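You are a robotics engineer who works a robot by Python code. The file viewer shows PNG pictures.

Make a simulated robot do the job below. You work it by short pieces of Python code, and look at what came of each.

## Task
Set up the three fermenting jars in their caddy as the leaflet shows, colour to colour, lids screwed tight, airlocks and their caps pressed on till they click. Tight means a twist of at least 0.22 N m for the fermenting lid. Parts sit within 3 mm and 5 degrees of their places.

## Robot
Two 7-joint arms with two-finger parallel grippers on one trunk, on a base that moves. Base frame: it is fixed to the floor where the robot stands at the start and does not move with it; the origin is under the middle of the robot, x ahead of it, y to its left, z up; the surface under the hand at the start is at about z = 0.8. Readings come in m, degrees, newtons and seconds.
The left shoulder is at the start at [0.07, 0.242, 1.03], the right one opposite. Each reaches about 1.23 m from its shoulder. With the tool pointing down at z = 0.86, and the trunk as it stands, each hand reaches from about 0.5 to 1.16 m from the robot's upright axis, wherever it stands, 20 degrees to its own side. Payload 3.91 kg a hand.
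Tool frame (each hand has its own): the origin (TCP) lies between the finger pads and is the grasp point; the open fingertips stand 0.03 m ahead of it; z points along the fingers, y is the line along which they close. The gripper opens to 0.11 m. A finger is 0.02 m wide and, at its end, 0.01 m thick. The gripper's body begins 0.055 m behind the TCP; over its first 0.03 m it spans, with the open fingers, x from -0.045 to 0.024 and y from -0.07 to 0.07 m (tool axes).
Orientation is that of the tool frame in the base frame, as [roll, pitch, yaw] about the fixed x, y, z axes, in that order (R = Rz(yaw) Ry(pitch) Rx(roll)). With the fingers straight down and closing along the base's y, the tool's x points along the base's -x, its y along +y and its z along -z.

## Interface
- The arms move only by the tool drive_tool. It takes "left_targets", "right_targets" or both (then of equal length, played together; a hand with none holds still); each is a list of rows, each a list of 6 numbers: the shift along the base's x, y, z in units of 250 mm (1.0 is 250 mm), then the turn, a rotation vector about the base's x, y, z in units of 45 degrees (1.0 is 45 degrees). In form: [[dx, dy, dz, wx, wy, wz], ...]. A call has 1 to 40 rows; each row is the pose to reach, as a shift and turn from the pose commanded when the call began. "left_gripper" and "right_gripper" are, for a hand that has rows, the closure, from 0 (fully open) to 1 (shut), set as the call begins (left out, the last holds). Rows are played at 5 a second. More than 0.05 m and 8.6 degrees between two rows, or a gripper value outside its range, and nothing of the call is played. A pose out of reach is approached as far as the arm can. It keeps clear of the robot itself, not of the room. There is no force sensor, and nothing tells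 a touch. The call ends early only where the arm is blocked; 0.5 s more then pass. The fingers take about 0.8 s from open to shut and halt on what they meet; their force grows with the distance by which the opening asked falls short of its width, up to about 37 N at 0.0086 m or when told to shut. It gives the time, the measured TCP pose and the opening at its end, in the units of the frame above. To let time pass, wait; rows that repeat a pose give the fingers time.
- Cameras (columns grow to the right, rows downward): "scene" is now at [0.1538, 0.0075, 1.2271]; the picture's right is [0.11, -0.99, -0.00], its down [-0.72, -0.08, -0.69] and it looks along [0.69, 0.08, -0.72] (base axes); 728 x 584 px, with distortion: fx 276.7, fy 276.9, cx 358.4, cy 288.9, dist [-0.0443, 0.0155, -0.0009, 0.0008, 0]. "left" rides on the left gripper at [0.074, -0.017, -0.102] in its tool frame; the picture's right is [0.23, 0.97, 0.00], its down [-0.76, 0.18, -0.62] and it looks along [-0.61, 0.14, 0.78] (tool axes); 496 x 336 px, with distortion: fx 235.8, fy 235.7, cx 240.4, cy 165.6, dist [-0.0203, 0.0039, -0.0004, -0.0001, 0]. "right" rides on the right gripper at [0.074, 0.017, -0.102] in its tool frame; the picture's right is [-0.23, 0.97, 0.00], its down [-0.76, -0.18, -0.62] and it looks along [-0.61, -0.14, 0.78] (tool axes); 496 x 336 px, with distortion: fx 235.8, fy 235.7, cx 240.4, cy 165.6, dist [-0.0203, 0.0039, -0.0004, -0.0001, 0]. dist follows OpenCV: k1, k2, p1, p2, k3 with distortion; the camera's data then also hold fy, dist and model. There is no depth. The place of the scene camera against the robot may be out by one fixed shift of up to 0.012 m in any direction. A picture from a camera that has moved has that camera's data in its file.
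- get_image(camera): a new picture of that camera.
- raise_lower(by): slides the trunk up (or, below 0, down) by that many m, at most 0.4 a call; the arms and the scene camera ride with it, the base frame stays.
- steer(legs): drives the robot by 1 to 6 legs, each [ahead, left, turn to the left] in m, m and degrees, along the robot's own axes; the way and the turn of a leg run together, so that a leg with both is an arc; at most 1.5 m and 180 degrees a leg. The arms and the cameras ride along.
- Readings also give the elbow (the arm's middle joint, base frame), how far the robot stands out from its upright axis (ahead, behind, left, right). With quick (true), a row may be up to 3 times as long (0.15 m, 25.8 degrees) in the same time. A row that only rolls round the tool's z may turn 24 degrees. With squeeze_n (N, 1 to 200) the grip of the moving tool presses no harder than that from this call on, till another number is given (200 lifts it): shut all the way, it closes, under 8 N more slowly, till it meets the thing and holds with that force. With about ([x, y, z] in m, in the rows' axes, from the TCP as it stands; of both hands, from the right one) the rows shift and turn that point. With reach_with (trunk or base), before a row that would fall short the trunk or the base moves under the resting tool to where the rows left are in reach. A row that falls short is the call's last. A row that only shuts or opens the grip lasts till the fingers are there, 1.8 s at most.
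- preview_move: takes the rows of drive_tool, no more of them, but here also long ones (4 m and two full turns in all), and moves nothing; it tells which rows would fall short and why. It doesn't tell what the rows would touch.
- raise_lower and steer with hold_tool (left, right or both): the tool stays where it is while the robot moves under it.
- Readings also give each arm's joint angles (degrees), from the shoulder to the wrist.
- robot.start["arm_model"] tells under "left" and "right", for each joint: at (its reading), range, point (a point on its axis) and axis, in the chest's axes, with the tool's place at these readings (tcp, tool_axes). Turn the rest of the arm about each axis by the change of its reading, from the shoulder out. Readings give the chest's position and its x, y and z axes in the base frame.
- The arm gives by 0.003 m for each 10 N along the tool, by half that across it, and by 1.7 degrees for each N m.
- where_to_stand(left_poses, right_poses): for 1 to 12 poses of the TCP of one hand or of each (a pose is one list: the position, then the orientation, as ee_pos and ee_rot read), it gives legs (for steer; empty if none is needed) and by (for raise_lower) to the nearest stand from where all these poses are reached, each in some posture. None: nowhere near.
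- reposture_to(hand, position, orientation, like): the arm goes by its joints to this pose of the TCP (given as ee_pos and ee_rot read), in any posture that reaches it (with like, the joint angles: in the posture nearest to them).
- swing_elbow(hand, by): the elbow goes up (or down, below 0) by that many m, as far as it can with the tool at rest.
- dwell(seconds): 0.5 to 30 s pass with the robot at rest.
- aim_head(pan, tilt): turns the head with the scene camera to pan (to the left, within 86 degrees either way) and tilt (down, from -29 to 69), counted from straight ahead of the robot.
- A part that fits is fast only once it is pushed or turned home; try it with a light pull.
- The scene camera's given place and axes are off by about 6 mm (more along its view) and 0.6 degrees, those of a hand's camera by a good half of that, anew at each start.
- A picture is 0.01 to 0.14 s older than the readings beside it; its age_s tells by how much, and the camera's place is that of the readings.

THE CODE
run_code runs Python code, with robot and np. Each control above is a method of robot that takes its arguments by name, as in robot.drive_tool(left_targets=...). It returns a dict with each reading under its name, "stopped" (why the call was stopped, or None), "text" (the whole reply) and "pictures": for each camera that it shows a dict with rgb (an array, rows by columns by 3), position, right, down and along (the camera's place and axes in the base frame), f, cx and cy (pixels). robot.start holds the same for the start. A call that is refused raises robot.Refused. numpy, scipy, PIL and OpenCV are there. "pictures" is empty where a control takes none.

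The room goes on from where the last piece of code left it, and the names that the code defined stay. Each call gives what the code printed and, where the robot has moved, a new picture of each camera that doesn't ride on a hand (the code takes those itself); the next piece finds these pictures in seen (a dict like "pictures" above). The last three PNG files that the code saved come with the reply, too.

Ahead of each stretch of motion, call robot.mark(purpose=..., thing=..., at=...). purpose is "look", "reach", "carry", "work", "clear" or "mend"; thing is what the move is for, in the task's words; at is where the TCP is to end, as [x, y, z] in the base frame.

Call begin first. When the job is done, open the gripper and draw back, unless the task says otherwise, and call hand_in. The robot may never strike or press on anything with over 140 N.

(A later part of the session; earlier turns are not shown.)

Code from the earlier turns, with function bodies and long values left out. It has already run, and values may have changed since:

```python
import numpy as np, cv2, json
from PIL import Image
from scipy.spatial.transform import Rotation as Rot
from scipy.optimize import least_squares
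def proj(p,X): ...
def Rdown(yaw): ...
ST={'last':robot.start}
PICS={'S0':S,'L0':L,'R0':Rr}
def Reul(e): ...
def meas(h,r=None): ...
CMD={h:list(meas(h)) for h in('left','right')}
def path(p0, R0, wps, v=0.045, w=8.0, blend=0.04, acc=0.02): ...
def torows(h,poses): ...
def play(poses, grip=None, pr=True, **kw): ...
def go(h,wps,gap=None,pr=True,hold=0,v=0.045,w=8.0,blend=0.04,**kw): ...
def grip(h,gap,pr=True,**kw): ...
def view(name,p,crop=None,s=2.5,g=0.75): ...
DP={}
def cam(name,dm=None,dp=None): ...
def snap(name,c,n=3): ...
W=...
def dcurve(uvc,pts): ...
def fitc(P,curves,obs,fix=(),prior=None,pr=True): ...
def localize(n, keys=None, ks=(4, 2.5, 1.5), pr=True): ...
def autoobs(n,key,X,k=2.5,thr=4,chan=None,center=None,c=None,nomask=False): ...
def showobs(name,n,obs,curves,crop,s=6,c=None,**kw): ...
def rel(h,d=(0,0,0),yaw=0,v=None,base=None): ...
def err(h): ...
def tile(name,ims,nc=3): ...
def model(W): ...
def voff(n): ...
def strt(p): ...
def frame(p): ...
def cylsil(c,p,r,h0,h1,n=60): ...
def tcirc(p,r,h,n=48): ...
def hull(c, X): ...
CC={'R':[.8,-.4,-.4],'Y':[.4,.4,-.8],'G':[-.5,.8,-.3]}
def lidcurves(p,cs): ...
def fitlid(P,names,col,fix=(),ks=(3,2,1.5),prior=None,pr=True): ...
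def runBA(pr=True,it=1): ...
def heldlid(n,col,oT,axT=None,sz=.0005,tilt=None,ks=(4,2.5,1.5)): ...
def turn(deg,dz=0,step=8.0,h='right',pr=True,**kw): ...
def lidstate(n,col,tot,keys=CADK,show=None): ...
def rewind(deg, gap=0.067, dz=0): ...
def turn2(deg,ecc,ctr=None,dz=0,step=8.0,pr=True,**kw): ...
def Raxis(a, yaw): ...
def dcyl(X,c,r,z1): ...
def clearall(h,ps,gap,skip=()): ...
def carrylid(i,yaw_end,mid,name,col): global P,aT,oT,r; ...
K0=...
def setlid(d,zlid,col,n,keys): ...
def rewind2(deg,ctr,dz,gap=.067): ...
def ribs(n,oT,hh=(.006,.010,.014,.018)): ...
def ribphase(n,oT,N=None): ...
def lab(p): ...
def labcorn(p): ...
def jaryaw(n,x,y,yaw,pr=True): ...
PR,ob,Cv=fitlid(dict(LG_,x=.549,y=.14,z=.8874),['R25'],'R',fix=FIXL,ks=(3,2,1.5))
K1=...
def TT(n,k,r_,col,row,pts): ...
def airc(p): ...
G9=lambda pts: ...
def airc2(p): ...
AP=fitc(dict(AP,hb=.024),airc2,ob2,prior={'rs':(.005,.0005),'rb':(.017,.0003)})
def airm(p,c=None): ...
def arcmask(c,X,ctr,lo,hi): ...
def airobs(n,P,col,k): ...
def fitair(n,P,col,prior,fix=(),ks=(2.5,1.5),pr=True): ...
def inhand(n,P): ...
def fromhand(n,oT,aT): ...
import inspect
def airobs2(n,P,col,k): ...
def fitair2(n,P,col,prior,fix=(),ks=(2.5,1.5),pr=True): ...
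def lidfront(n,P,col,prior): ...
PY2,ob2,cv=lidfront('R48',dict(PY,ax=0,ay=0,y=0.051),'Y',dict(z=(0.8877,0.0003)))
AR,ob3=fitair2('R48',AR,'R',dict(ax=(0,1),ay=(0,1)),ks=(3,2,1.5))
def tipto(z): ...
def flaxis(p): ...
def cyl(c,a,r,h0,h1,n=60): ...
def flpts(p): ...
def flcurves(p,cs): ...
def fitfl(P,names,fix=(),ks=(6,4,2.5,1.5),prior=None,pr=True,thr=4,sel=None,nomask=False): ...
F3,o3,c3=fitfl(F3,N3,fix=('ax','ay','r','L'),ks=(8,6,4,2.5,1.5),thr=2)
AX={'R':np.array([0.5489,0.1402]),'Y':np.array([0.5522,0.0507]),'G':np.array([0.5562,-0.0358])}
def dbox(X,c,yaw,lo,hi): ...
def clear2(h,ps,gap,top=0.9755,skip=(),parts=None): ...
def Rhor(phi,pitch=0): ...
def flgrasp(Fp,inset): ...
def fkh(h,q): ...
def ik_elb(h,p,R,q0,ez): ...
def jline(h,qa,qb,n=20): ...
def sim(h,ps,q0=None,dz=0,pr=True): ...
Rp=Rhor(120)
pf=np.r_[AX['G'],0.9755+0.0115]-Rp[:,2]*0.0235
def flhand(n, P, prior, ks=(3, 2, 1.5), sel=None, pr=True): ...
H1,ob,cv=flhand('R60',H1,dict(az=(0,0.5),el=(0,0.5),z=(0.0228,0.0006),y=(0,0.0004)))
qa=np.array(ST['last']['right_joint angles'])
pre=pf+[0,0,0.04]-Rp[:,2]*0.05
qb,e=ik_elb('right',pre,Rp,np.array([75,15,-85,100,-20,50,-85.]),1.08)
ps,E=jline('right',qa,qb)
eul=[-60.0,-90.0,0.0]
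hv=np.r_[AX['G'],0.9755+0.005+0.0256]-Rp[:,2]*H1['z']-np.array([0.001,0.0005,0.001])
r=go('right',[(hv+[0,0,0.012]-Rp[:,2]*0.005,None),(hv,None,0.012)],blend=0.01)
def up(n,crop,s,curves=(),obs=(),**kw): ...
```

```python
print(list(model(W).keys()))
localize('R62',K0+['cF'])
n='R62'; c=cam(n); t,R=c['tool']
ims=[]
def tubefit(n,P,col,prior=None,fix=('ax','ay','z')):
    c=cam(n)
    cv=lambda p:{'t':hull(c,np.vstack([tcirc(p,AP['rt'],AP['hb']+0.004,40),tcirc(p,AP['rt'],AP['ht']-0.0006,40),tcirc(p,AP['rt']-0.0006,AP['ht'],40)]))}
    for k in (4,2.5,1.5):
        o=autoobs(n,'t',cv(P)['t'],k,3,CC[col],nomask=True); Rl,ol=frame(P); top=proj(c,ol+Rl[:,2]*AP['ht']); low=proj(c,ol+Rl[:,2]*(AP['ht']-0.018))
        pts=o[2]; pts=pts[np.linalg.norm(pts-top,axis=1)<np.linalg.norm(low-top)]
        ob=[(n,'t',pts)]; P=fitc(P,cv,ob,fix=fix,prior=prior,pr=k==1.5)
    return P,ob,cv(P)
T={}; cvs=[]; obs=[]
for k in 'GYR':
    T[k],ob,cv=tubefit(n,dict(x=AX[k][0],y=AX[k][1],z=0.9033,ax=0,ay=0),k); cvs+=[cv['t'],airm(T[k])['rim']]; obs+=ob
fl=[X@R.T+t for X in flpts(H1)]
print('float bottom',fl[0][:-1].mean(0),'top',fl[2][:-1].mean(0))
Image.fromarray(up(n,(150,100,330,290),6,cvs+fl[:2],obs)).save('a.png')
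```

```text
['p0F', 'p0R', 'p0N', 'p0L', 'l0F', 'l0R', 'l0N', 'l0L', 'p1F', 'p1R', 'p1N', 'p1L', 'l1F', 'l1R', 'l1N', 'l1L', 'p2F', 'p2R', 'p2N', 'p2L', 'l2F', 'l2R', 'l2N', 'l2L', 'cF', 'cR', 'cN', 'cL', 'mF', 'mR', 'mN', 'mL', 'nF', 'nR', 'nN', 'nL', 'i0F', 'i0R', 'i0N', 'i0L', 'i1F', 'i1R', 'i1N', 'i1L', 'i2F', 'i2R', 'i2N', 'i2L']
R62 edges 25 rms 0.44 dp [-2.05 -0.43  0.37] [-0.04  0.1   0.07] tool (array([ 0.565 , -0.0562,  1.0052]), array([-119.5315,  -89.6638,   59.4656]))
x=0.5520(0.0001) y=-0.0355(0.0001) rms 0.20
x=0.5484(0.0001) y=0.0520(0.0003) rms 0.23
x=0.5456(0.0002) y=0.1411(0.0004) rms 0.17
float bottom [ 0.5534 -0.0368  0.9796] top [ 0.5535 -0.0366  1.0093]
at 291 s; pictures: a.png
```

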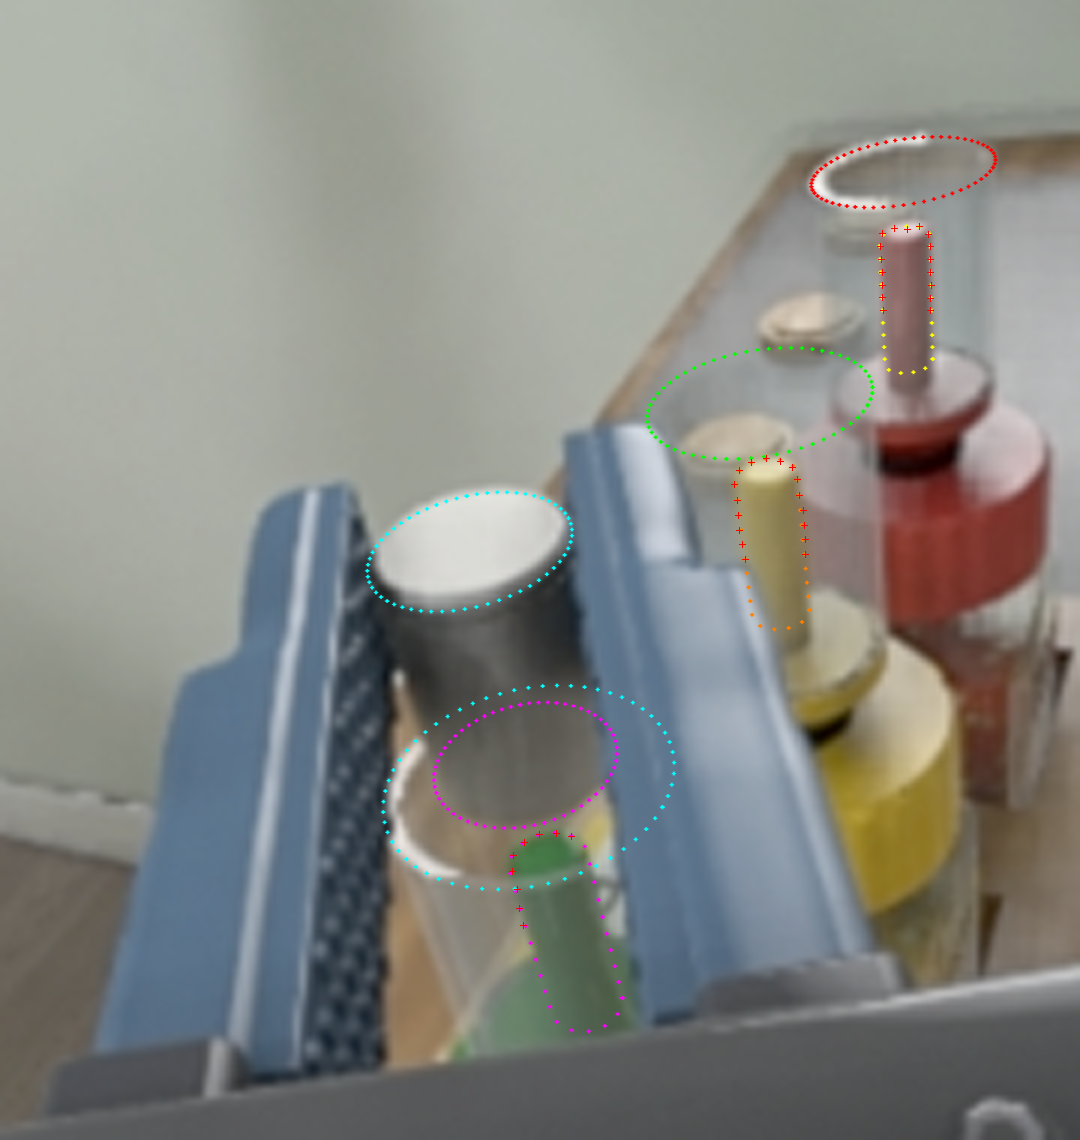

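```python
AX['G']=np.array([0.5562,-0.0361])
def loc_tubes(n,obs_t,extra=(),sp=0.0012,sr=0.002):
    def tube(k):
        p=dict(x=AX[k][0],y=AX[k][1],z=0.9033,ax=0,ay=0)
        return np.vstack([tcirc(p,AP['rt'],AP['hb']+0.004,40),tcirc(p,AP['rt'],AP['ht']-0.0006,40),tcirc(p,AP['rt']-0.0006,AP['ht'],40)])
    def f(d):
        c=cam(n,dp=d); r=[dcurve(proj(c,hull(c,tube(k))),pts)/0.5 for k,pts in obs_t.items()]
        r+=[dcurve(proj(c,hull(c,X)),pts)/0.7 for X,pts in extra]
        return np.r_[np.concatenate(r),d/np.r_[[sp]*3,[sr]*3]]
    s=least_squares(f,np.zeros(6),x_scale='jac',loss='soft_l1'); DP[n]=s.x; print(n,np.round(s.x[:3]*1e3,2),np.round(np.degrees(s.x[3:]),2),'rms',np.sqrt(np.mean(s.fun**2)).round(2))
loc_tubes('R62',{k:o[2] for k,o in zip('GYR',obs)})
c=cam(n); t,R=c['tool']; print(t,voff(n))
cvs=[];obs2=[]
for k in 'GYR':
    T[k],ob,cv=tubefit(n,dict(x=AX[k][0],y=AX[k][1],z=0.9033,ax=0,ay=0),k); cvs+=[cv['t'],airm(T[k])['rim']]; obs2+=ob
fl=[X@R.T+t for X in flpts(H1)]
print('float bottom',fl[0][:-1].mean(0),'top',fl[2][:-1].mean(0))
M=model(W)
lid=[tcirc(dict(PR,x=AX[k][0],y=AX[k][1],z=0.8877),0.028,h) for k in 'RY' for h in (0,0.0245)]
Image.fromarray(up(n,(40,90,340,300),4.5,cvs+fl[:2]+lid+[M[k] for k in ('cF','cL','mF','mR')],obs2)).save('a.png')
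```

```text
R62 [ 1.12 -0.08 -0.91] [0.08 0.   0.16] rms 0.49
[ 0.5682 -0.0558  1.004 ] [-0.0016 -0.0001  0.0011]
x=0.5561(0.0002) y=-0.0363(0.0002) rms 0.45
x=0.5521(0.0002) y=0.0508(0.0003) rms 0.22
x=0.5492(0.0002) y=0.1394(0.0004) rms 0.17
float bottom [ 0.5566 -0.0364  0.9784] top [ 0.5566 -0.0363  1.0081]
at 291 s; pictures: a.png
```

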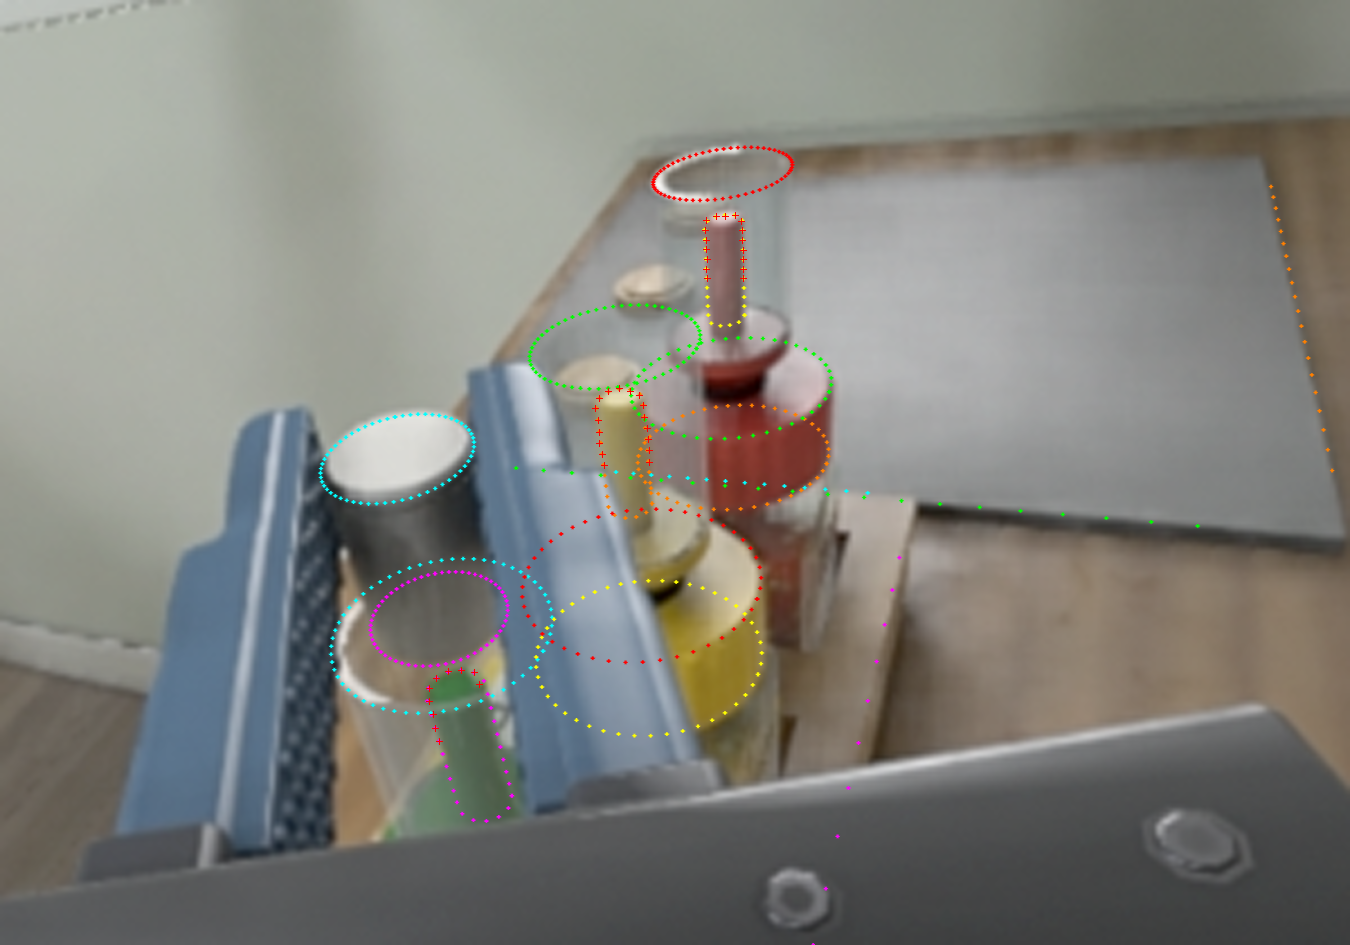

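```python
r=go('right',[rel('right',(-0.0006,0.0004,-0.0172),v=0.008)])
snap('R63','right')
n='R63'; DP[n]=DP['R62'].copy(); obs=[]
for k in 'YR':
    T[k],ob,cv=tubefit(n,dict(x=AX[k][0],y=AX[k][1],z=0.9033,ax=0,ay=0),k); obs+=ob
loc_tubes(n,{k:o[2] for k,o in zip('YR',obs)})
t,R=cam(n)['tool']; fl=[X@R.T+t for X in flpts(H1)]; print('float bottom',fl[0][:-1].mean(0),t)
Image.fromarray(up(n,(150,90,330,290),5,[airm(dict(x=AX['G'][0],y=AX['G'][1],z=0.9033,ax=0,ay=0))['rim']]+fl[:2],obs)).save('a.png')
```

```text
right n 3 t 292.1 pos [ 0.5664 -0.0559  0.9883] err mm [ 0.4 -0.3  0.4] deg [-0.2 -0.  -0.2] gap 0.0202 
   q [79.6, 23.0, -93.6, 95.1, -4.3, 47.3, -99.4] elb [0.4714, -0.685, 1.0604] out [0.82, 0.27, 0.862, 0.493]
NOTE ["right joints allow a turn about the tool's z of: [310.0, -110.0]"]
x=0.5517(0.0002) y=0.0531(0.0003) rms 0.18
x=0.5483(0.0002) y=0.1441(0.0005) rms 0.18
R63 [ 0.36  0.04 -2.01] [-0.02 -0.    0.07] rms 0.48
float bottom [ 0.5556 -0.036   0.9606] [ 0.5672 -0.0555  0.9861]
at 292 s; pictures: scene, a.png
```

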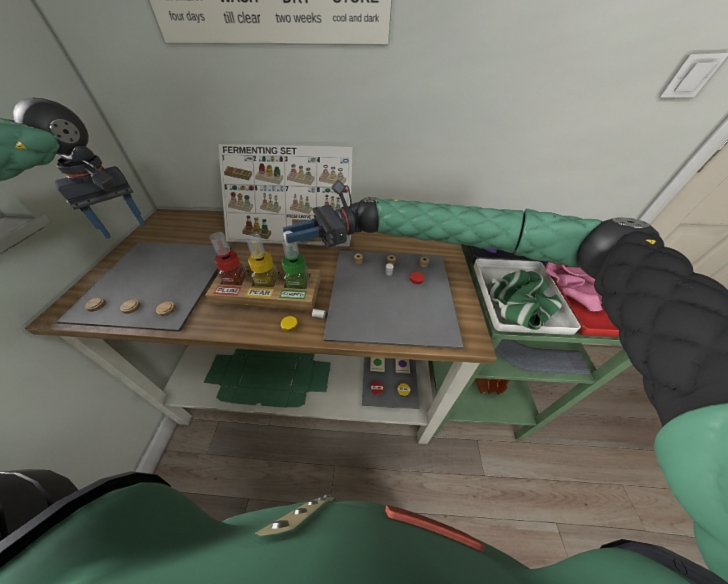

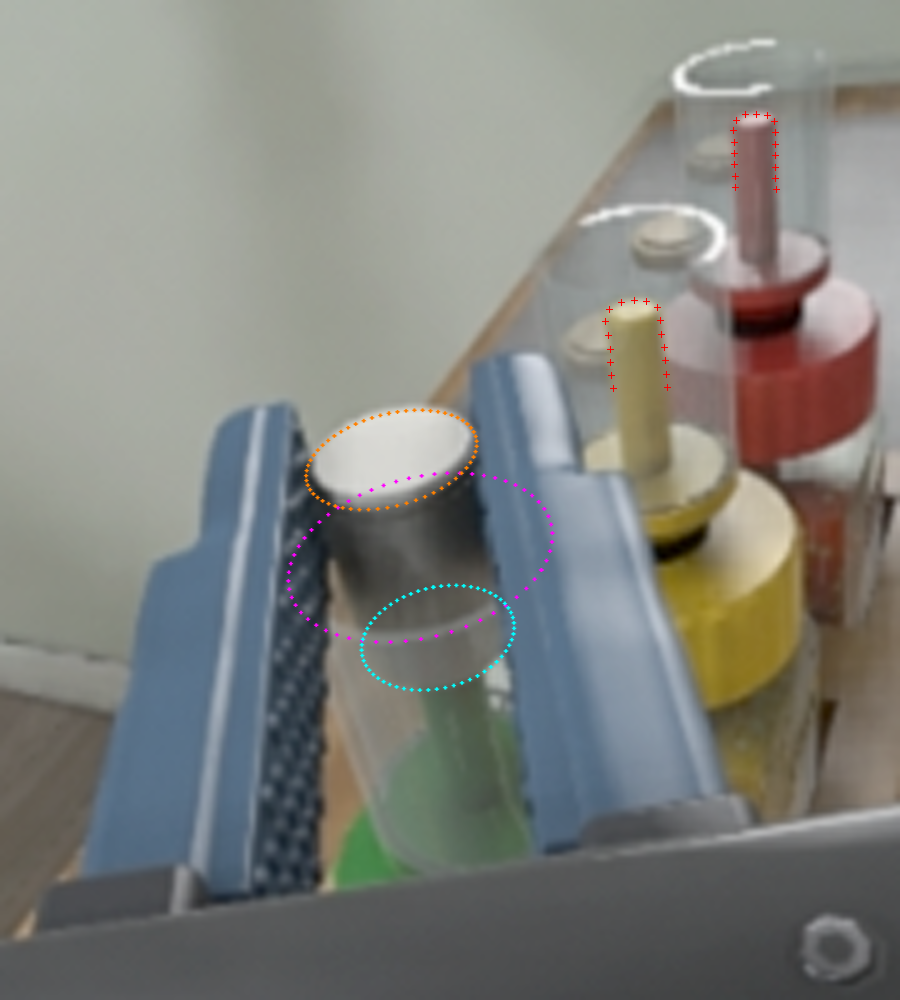

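```python
r=grip('right',0.028)
snap('R64','right')
Image.fromarray(up('R64',(150,90,330,290),5)).save('a.png')
```

```text
right n 1 t 292.6 pos [ 0.5667 -0.056   0.9887] err mm [ 0.7 -0.4  0.8] deg [-0.29  0.07 -0.1 ] gap 0.0285 
   q [79.6, 23.0, -93.6, 95.1, -4.3, 47.3, -99.3] elb [0.4714, -0.685, 1.0604] out [0.82, 0.27, 0.862, 0.493]
NOTE ["right joints allow a turn about the tool's z of: [310.0, -110.0]"]
at 293 s; pictures: scene, a.png
```

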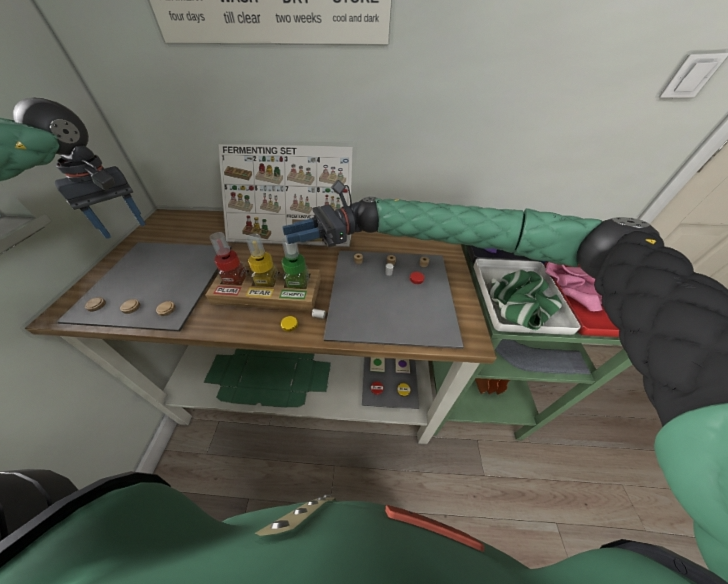

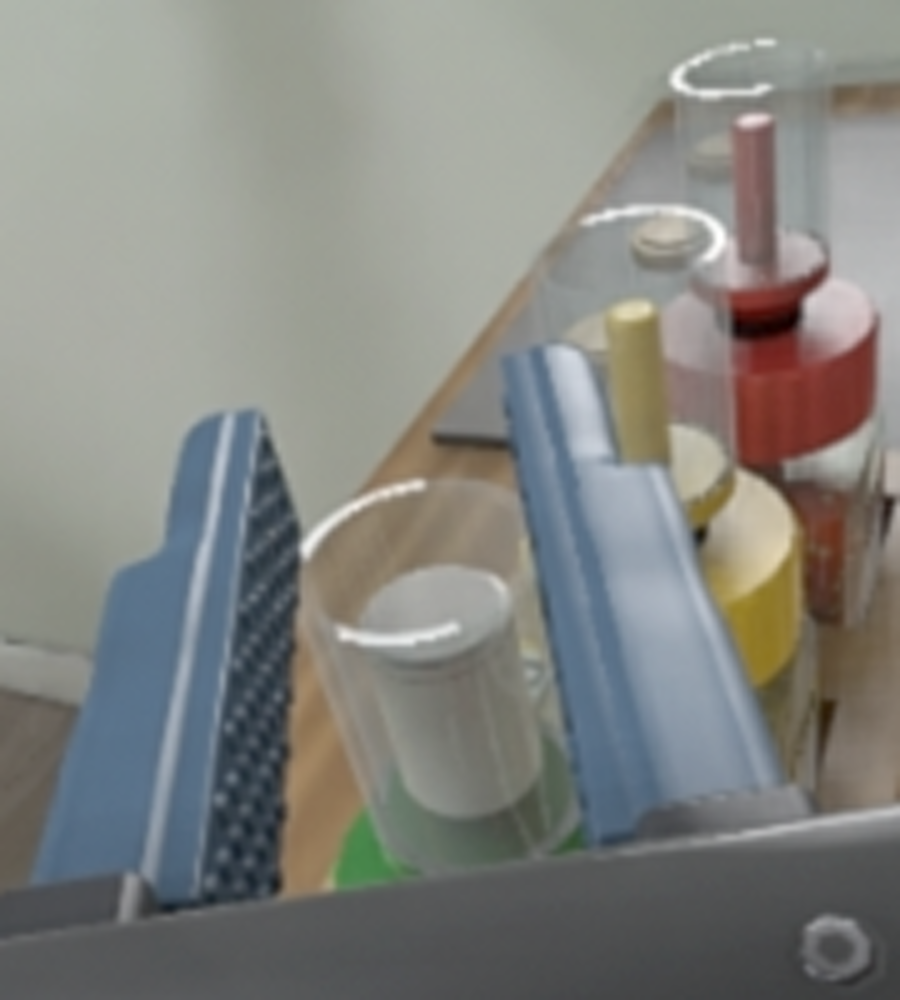

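```python
n='R64'; DP[n]=DP['R63'].copy(); obs=[]
for k in 'YR':
    T[k],ob,cv=tubefit(n,dict(x=AX[k][0],y=AX[k][1],z=0.9033,ax=0,ay=0),k); obs+=ob
loc_tubes(n,{k:o[2] for k,o in zip('YR',obs)})
FG=dict(x=AX['G'][0],y=AX['G'][1],z=0.9645-0.01485,ax=0,ay=0,r=0.0105,L=0.0297)
FG,o3,c3=fitfl(FG,[n],fix=('r','L'),ks=(3,2,1.5),thr=2,prior=dict(z=(0.9497,0.001),ax=(0,2),ay=(0,2)),nomask=True)
Image.fromarray(up(n,(200,100,300,210),8,[airm(dict(x=AX['G'][0],y=AX['G'][1],z=0.9033,ax=0,ay=0))['rim'],c3[n]],o3)).save('a.png')
p0,R0=CMD['right']; hv=np.array([0.6473,-0.2821,0.885])
for yaw in (120,150,90):
    wps=[(p0+[0,0,0.02]-R0[:,2]*0.005,None),(p0+[0,0,0.035]-R0[:,2]*0.06,None),(hv+[0,0,0.06],Rdown(yaw)),(hv,None,0.03)]
    ps=path(p0,R0,wps,blend=0.03); q,E=sim('right',ps); clear2('right',ps[1:],0.04)
qa=np.array(ST['last']['right_joint angles'])
ps=path(p0,R0,wps[:2]); qa=sim('right',ps)[0][-1]
qb,e=ik_elb('right',hv+[0,0,0.03],Rdown(120),np.array([80,25,-82,100,-95,95,-50.]),1.09); print(np.round(qb))
ps,E=jline('right',qa,qb); print(np.round(np.array([a for a,_ in ps[::3]]),3)); clear2('right',ps,0.04)
```

```text
x=0.5521(0.0001) y=0.0506(0.0003) rms 0.23
x=0.5490(0.0002) y=0.1394(0.0004) rms 0.15
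R64 [ 0.43  0.03 -1.93] [-0.    0.    0.05] rms 0.47
x=0.5560(0.0000) y=-0.0359(0.0001) z=0.9502(0.0001) ax=-0.4486(0.4194) ay=-0.0885(0.3481) rms 0.21
  n 17 q end [ 123.   11. -143.  103.  -55.   44.  -60.] qmin [  80.   11. -143.   95.  -55.   44.  -99.] qmax [126.  29. -93. 103.  -3.  52. -60.] 
  maxdq [5. 4. 4. 1. 4. 2. 4.] elb end [ 0.433 -0.58   1.427] min z 1.07 max y -0.58 err 0.0002
   body [('airG', 90.0), ('lidG', 97.1), ('jarG', 110.5)]
   cam [('airG', 136.8), ('lidG', 145.0), ('jarG', 155.9)]
   wrist [('airG', 131.6), ('lidG', 145.4), ('leaf', 149.4)]
   fing [('airG', 31.6), ('table', 54.7), ('airY', 87.8)]
  n 17 q end [ 117.   18. -133.  103.  -67.   53.  -83.] qmin [  80.   18. -133.   94.  -67.   47.  -99.] qmax [119.  28. -93. 103.  -3.  60. -83.] 
  maxdq [4. 2. 3. 2. 6. 3. 2.] elb end [ 0.447 -0.642  1.372] min z 1.07 max y -0.642 err 0.0002
   body [('airG', 92.4), ('lidG', 99.4), ('jarG', 112.5)]
   cam [('airG', 148.9), ('lidG', 155.7), ('table', 166.9)]
   wrist [('airG', 134.0), ('lidG', 147.7), ('leaf', 150.1)]
   fing [('airG', 32.9), ('table', 54.7), ('airY', 90.2)]
  n 17 q end [ 125.    8. -147.  103.  -50.   41.  -33.] qmin [  80.    8. -147.   95.  -50.   40.  -99.] qmax [131.  30. -93. 103.  -3.  51. -33.] 
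  maxdq [5. 4. 5. 1. 5. 2. 7.] elb end [ 0.426 -0.554  1.445] min z 1.07 max y -0.553 err 0.0002
   body [('airG', 92.4), ('lidG', 99.4), ('jarG', 112.5)]
   cam [('airG', 154.8), ('lidG', 160.9), ('leaf', 165.8)]
   wrist [('airG', 134.0), ('lidG', 147.7), ('leaf', 150.1)]
   fing [('airG', 32.9), ('table', 54.7), ('airY', 90.2)]
  n 4 q end [ 82.  27. -92.  95.  -3.  52. -97.] qmin [ 80.  23. -93.  95.  -4.  47. -99.] qmax [ 82.  27. -92.  95.  -3.  52. -97.] 
  maxdq [1. 2. 0. 1. 0. 2. 1.] elb end [ 0.463 -0.716  1.087] min z 1.069 max y -0.683 err 0.0001
[ 81.  30. -84. 103. -97.  93. -48.]
[[ 0.596 -0.108  1.023]
 [ 0.571 -0.125  1.   ]
 [ 0.559 -0.148  0.972]
 [ 0.561 -0.174  0.945]
 [ 0.576 -0.205  0.923]
 [ 0.603 -0.237  0.911]
 [ 0.636 -0.271  0.912]]
   body [('airG', 110.8), ('lidG', 125.4), ('jarG', 131.3)]
   cam [('airG', 129.8), ('lidG', 154.9), ('jarG', 172.0)]
   wrist [('table', 158.1), ('leaf', 158.3), ('airG', 161.6)]
   fing [('airG', 37.1), ('lidG', 59.2), ('table', 75.4)]
at 293 s; pictures: a.png
```

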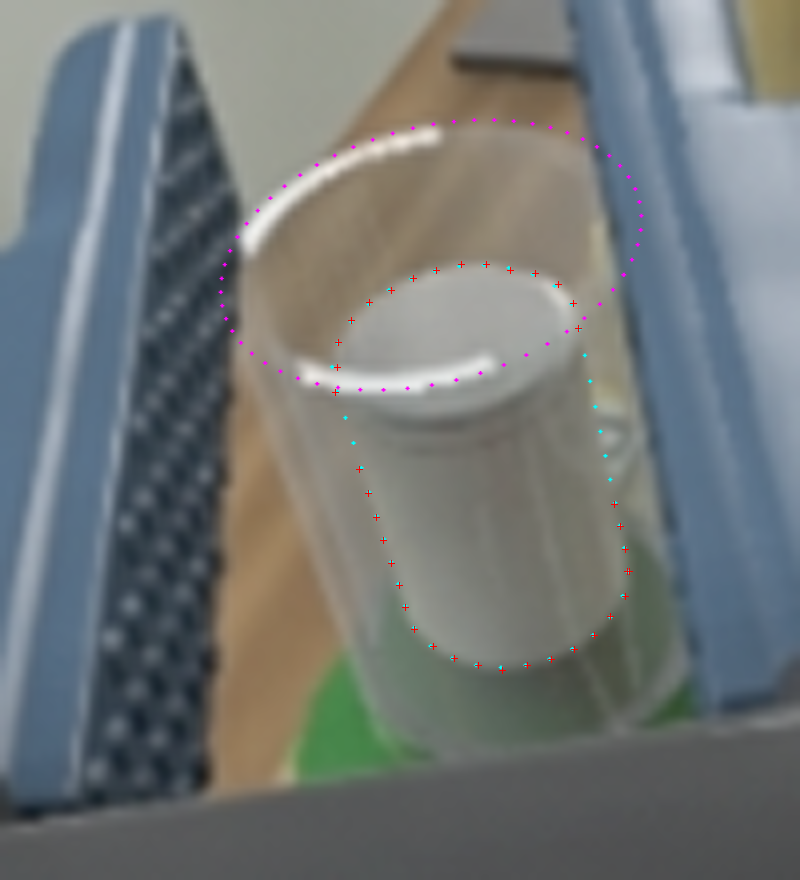

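```python
p0,R0=CMD['right']
robot.mark(purpose='clear',thing='float',at=list(p0+[0,0,0.035]-R0[:,2]*0.05))
r=go('right',[(p0+[0,0,0.02]-R0[:,2]*0.005,None),(p0+[0,0,0.035]-R0[:,2]*0.05,None)],gap=0.036,blend=0.02,pr=False)
qa=np.array(ST['last']['right_joint angles']); hv=np.array([0.6473,-0.2821,0.905]); Rh=Rdown(165)
qb,e=ik_elb('right',hv,Rh,np.array([80,25,-82,100,-95,95,-90.]),1.08); print(np.round(qb))
ps,E=jline('right',qa,qb); print(np.round(np.array([a for a,_ in ps[::3]]),3)); clear2('right',ps,0.036)
assert min(a[2] for a,_ in ps)>0.885
robot.mark(purpose='reach',thing='float',at=[0.6473,-0.2821,0.857])
r=robot.reposture_to(hand='right',position=[float(v) for v in hv],orientation=[180.0,0.0,165.0],like=[float(v) for v in qb]); ST['last']=r
print(r['stopped'],r['right_joint angles'],r['right_elbow']); CMD['right']=[hv.copy(),Rh.copy()]; print(err('right'))
snap('R65','right'); view('a.png',PICS['R65'],s=2.5)
```

```text
NOTE ["right joints allow a turn about the tool's z of: [310.0, -120.0]"]
[ 80.  30. -83. 103. -98.  93. -93.]
[[ 0.593 -0.099  1.024]
 [ 0.569 -0.118  0.999]
 [ 0.557 -0.142  0.97 ]
 [ 0.56  -0.17   0.941]
 [ 0.576 -0.201  0.917]
 [ 0.602 -0.235  0.903]
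 [ 0.636 -0.27   0.902]]
   body [('airG', 102.1), ('table', 119.9), ('lidG', 120.2)]
   cam [('airG', 148.6), ('lidG', 173.2), ('table', 186.9)]
   wrist [('airG', 154.3), ('leaf', 156.4), ('table', 161.6)]
   fing [('airG', 30.9), ('lidG', 56.4), ('table', 66.7)]
None [80.2, 30.1, -83.2, 102.9, -98.1, 93.3, -93.2] [0.4498, -0.7474, 1.0762]
[ 0.4 -0.2 -0.2]
at 297 s; pictures: scene, a.png
```

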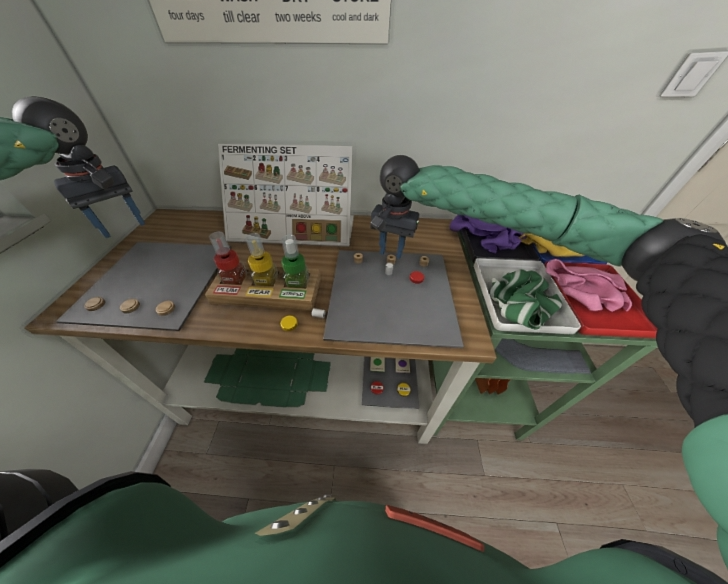

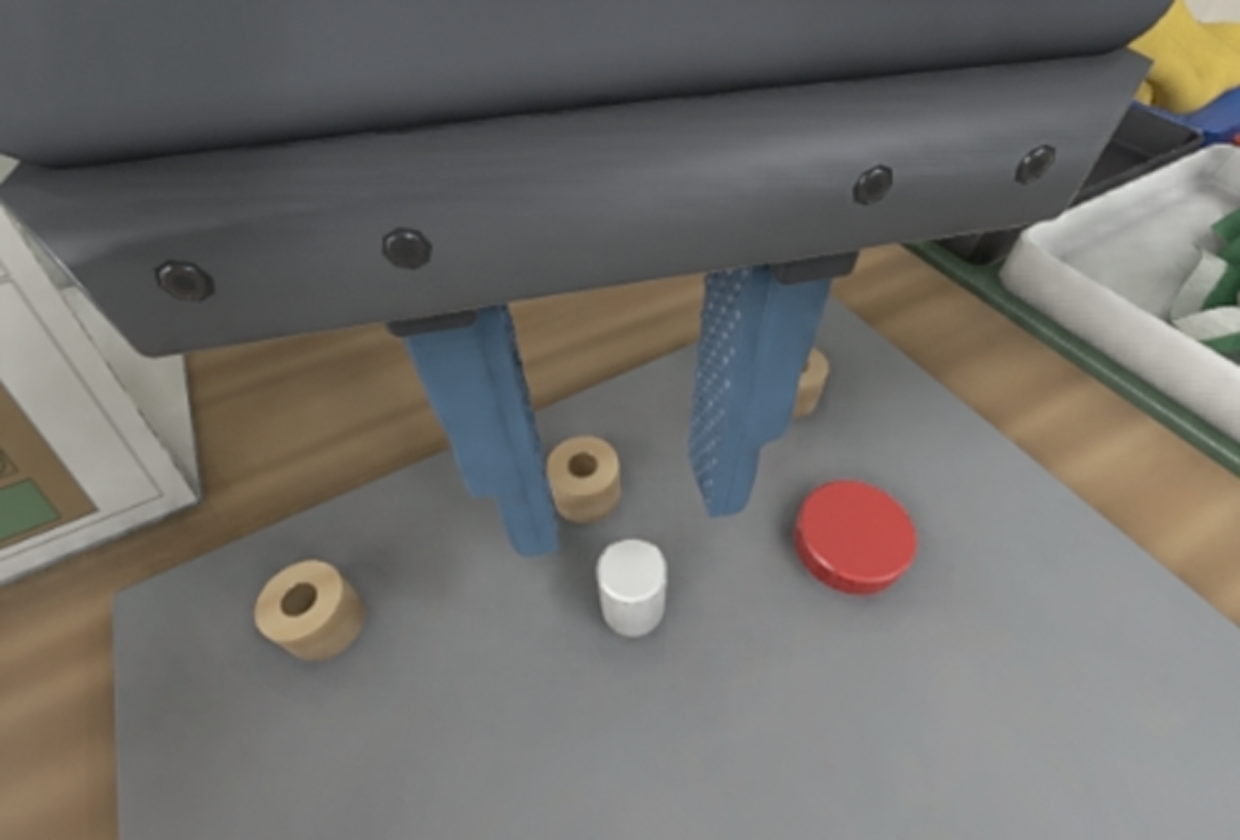

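```python
localize('R65',['nF','nL','nR'])
F3b,o3,c3=fitfl(dict(F3,z=0.8222),['R65'],fix=('ax','ay','r','L'),ks=(4,2.5,1.5),thr=3,prior=dict(z=(0.8222,0.0004)))
print(voff('R65'))
tg=np.array([F3b['x'],F3b['y'],0.837-0.0095+0.030])+voff('R65'); print(tg)
assert np.linalg.norm(tg[:2]-hv[:2])<0.004
r=go('right',[(tg,None,0.02)],gap=0.033)
snap('R66','right'); localize('R66',['nF','nL','nR'])
F3c,o3,c3=fitfl(F3b,['R66'],fix=('ax','ay','r','L'),ks=(3,2,1.5),thr=3,prior=dict(z=(0.8222,0.0004)),nomask=True)
t,R=cam('R66')['tool']; print(R.T@(np.array([F3c['x'],F3c['y'],F3c['z']])-t))
showobs('a.png','R66',o3,[c3['R66']],(180,130,320,260),6);
```

```text
R65 edges 27 rms 0.17 dp [0.   0.16 1.07] [0.02 0.02 0.01] tool (array([ 0.6475, -0.2824,  0.9055]), array([179.9291,  -0.1489, 165.0922]))
x=0.6466(0.0001) y=-0.2827(0.0001) z=0.8221(0.0001) rms 0.22
[-0.0002  0.0003 -0.0005]
[ 0.6464 -0.2824  0.857 ]
right n 4 t 298.8 pos [ 0.6467 -0.2831  0.857 ] err mm [ 0.3 -0.7  0. ] deg [-0.14  0.24  0.1 ] gap 0.0336 
   q [77.6, 30.0, -85.0, 102.1, -100.9, 90.9, -93.7] elb [0.4426, -0.7476, 1.0509] out [0.801, 0.27, 0.861, 0.556]
NOTE ["right joints allow a turn about the tool's z of: [270.0, -70.0]"]
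R66 edges 14 rms 0.14 dp [ 0.25 -0.23  0.61] [-0.01  0.    0.  ] tool (array([ 0.6471, -0.2839,  0.8575]), array([-179.8371,   -0.2417,  165.054 ]))
x=0.6470(0.0001) y=-0.2833(0.0001) z=0.8220(0.0002) rms 0.49
[0.     0.0007 0.0355]
at 299 s; pictures: scene, a.png
```

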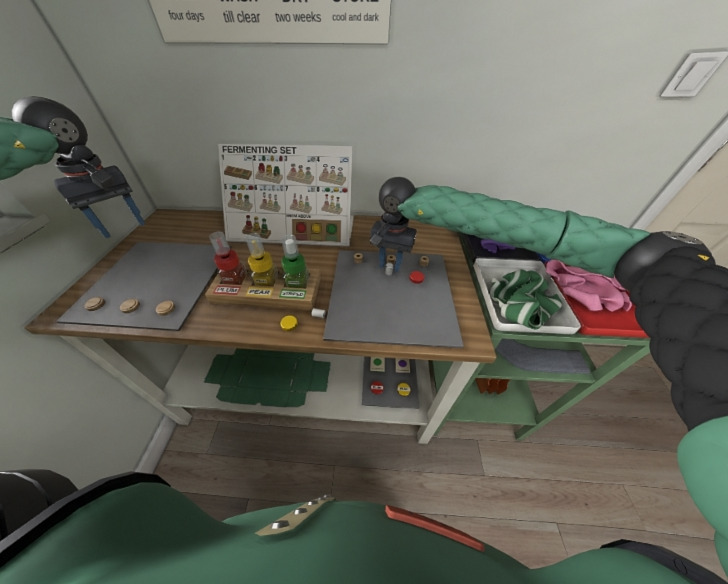

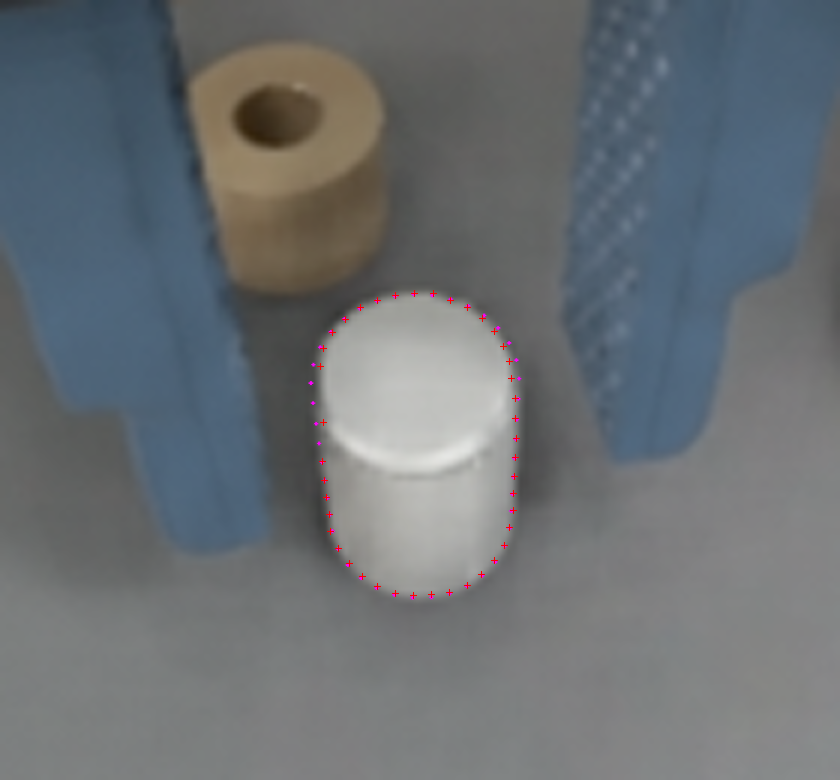

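```python
r=play({'right':[rel('right',(0,0.0002,0))]},{'right':1.0},squeeze_n=7)
assert 0.018<r['right_finger_gap']<0.023
snap('R67','right')
p0=CMD['right'][0].copy(); hv=np.r_[AX['Y'],0.9755+0.005+0.0503]+[-0.0003,0.0003,-0.0005]
robot.mark(purpose='carry',thing='float',at=[AX['Y'][0],AX['Y'][1],1.007])
wps=[(p0+[0,0,0.07],None),(np.array([0.59,-0.11,1.055]),Rdown(175)),(hv+[0,0,0.025],Rdown(180)),(hv,None,0.015)]
ps=path(*CMD['right'],wps,blend=0.04); print(np.round([a for a,_ in ps],3))
X=np.array([a+R@[0,0,0.0503] for a,R in path(*CMD['right'],wps,blend=0.04,v=0.005)]); print([round(dcyl(X,AX[k],0.0172+0.0105,0.9755),4) for k in 'GY'])
r=play({'right':ps})
snap('R68','right'); view('a.png',PICS['R68'],s=2.5)
```

```text
right n 1 t 300.2 pos [ 0.6462 -0.283   0.8572] err mm [-0.2 -0.8  0.2] deg [-0.29  0.08  0.1 ] gap 0.0201 
   q [77.6, 29.9, -85.1, 102.1, -101.1, 90.9, -93.6] elb [0.4426, -0.7476, 1.0509] out [0.801, 0.27, 0.861, 0.555]
NOTE ["right joints allow a turn about the tool's z of: [270.0, -70.0]"]
[[ 0.646 -0.282  0.87 ]
 [ 0.646 -0.282  0.9  ]
 [ 0.641 -0.266  0.938]
 [ 0.631 -0.234  0.963]
 [ 0.62  -0.202  0.987]
 [ 0.609 -0.169  1.011]
 [ 0.599 -0.136  1.035]
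 [ 0.588 -0.099  1.052]
 [ 0.578 -0.059  1.055]
 [ 0.568 -0.018  1.055]
 [ 0.559  0.021  1.055]
 [ 0.553  0.046  1.054]
 [ 0.552  0.051  1.041]
 [ 0.552  0.051  1.03 ]]
[np.float64(0.0293), np.float64(0.0045)]
right n 14 t 303.5 pos [0.5526 0.0512 1.029 ] err mm [ 0.7  0.2 -1.3] deg [ 0.1 -0.  -0.1] gap 0.0201 
   q [91.9, -2.1, -83.8, 88.2, -88.7, 95.7, -89.6] elb [0.5079, -0.4532, 1.1737] out [0.715, 0.27, 0.864, 0.306]
NOTE ["right joints allow a turn about the tool's z of: [260.0, -80.0]"]
at 303 s; pictures: scene, a.png
```

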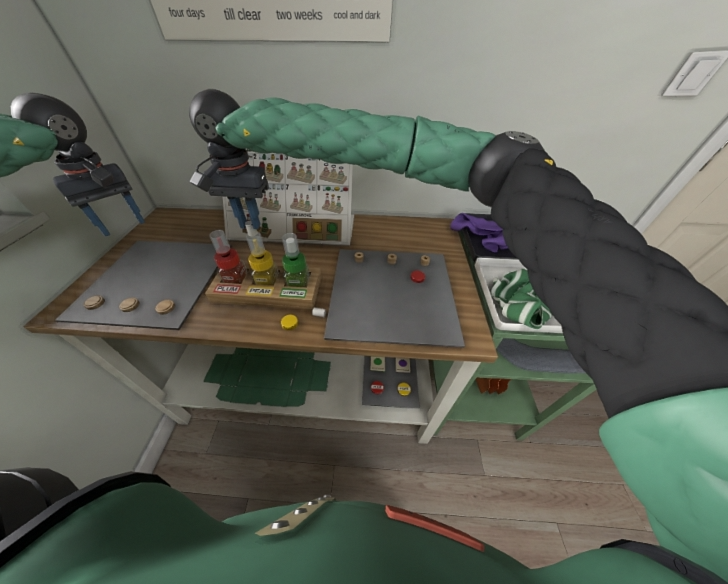

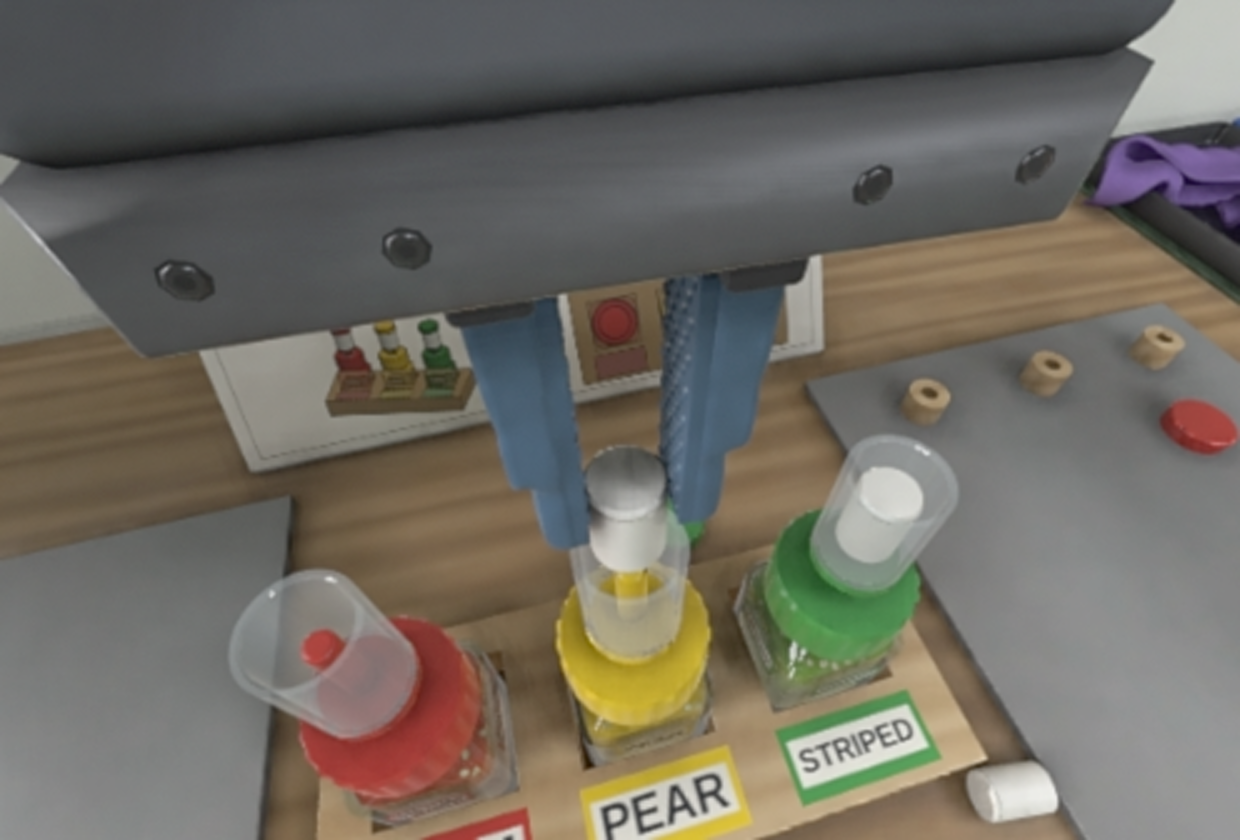

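```python
n='R68'; localize(n,K1+['nF','nL','mF','mR']); t,R=cam(n)['tool']
c0=t+R@[0,0,0.0353]
Fh=dict(x=c0[0],y=c0[1],z=c0[2],ax=0,ay=0,r=0.0105,L=0.0297)
Fh,o3,c3=fitfl(Fh,[n],fix=('r','L'),ks=(3,2,1.5),thr=3,prior=dict(z=(c0[2],0.0005),ax=(0,1),ay=(0,1)),nomask=True)
print(R.T@(np.array([Fh['x'],Fh['y'],Fh['z']])-t))
PY3,ob2,cv=lidfront(n,PY2,'Y',dict(z=(0.8877,0.0003)))
AYm=dict(x=PY3['x'],y=PY3['y'],z=0.9033,ax=0,ay=0)
ARm,ob3=fitair2(n,dict(AR),'R',dict(ax=(0,1),ay=(0,1),z=(0.9033,0.0004)),ks=(3,2,1.5))
showobs('a.png',n,o3+ob2,[c3[n]]+list(airm(AYm).values()),(205,165,300,295),8);
```

```text
R68 edges 126 rms 0.31 dp [ 0.59 -0.55  0.98] [0.06 0.1  0.06] tool (array([0.5534, 0.0502, 1.0295]), array([179.8518,  -0.1654, 179.9418]))
x=0.5538(0.0003) y=0.0497(0.0001) z=0.9945(0.0004) ax=2.1311(0.6237) ay=1.2421(0.7992) rms 0.63
[-0.0005 -0.0006  0.035 ]
x=0.5516(0.0001) y=0.0503(0.0001) z=0.8877(0.0001) rms 0.49
x=0.5489(0.0002) y=0.1399(0.0002) z=0.9033(0.0001) ax=-0.3808(0.1535) ay=0.2142(0.1608) rms 0.27
at 303 s; pictures: a.png
```

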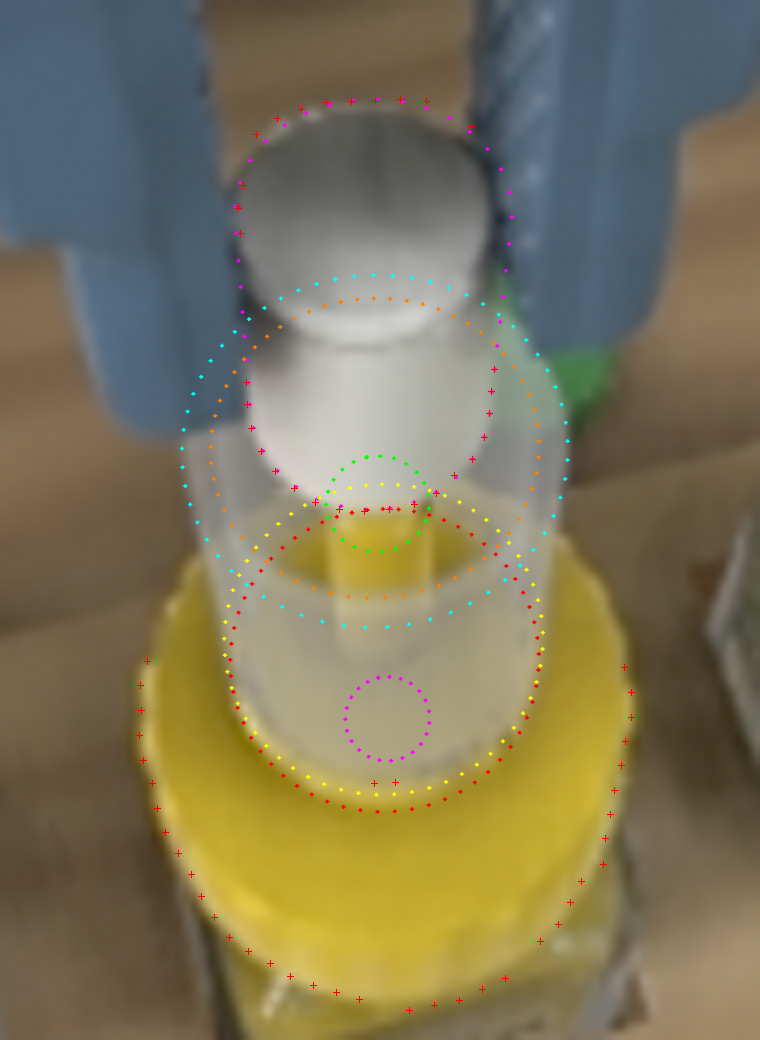

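```python
AX['Y']=np.array([0.5518,0.0504])
r=go('right',[rel('right',(-0.0016,0.0002,-0.006),v=0.008),rel('right',(-0.0016,0.0002,-0.0228),v=0.008)],blend=0.003)
n='R69'; snap(n,'right'); localize(n,K1+['nF','nL','mF','mR']); t,R=cam(n)['tool']; c0=t+R@[-0.0002,0,0.0352]; print(c0)
AYm=dict(x=AX['Y'][0],y=AX['Y'][1],z=0.9033,ax=0,ay=0)
showobs('a.png',n,[],list(flpts(dict(Fh,x=c0[0],y=c0[1],z=c0[2],ax=0,ay=0)))[:2]+[airm(AYm)[k] for k in ('rim','cb')],(205,165,300,295),7);
```

```text
right n 3 t 304.3 pos [0.5498 0.0503 1.0064] err mm [-0.5 -0.9 -1.1] deg [ 0.1 -0.  -0.1] gap 0.0201 
   q [90.8, -2.0, -84.9, 88.7, -89.8, 94.6, -89.4] elb [0.5101, -0.4545, 1.1625] out [0.713, 0.27, 0.864, 0.306]
NOTE ["right joints allow a turn about the tool's z of: [260.0, -80.0]"]
R69 edges 129 rms 0.34 dp [1.38 0.33 1.16] [0.08 0.1  0.07] tool (array([0.5516, 0.0501, 1.0071]), array([179.824 ,  -0.1216, 179.9652]))
[0.5518 0.0502 0.9719]
at 304 s; pictures: scene, a.png
```

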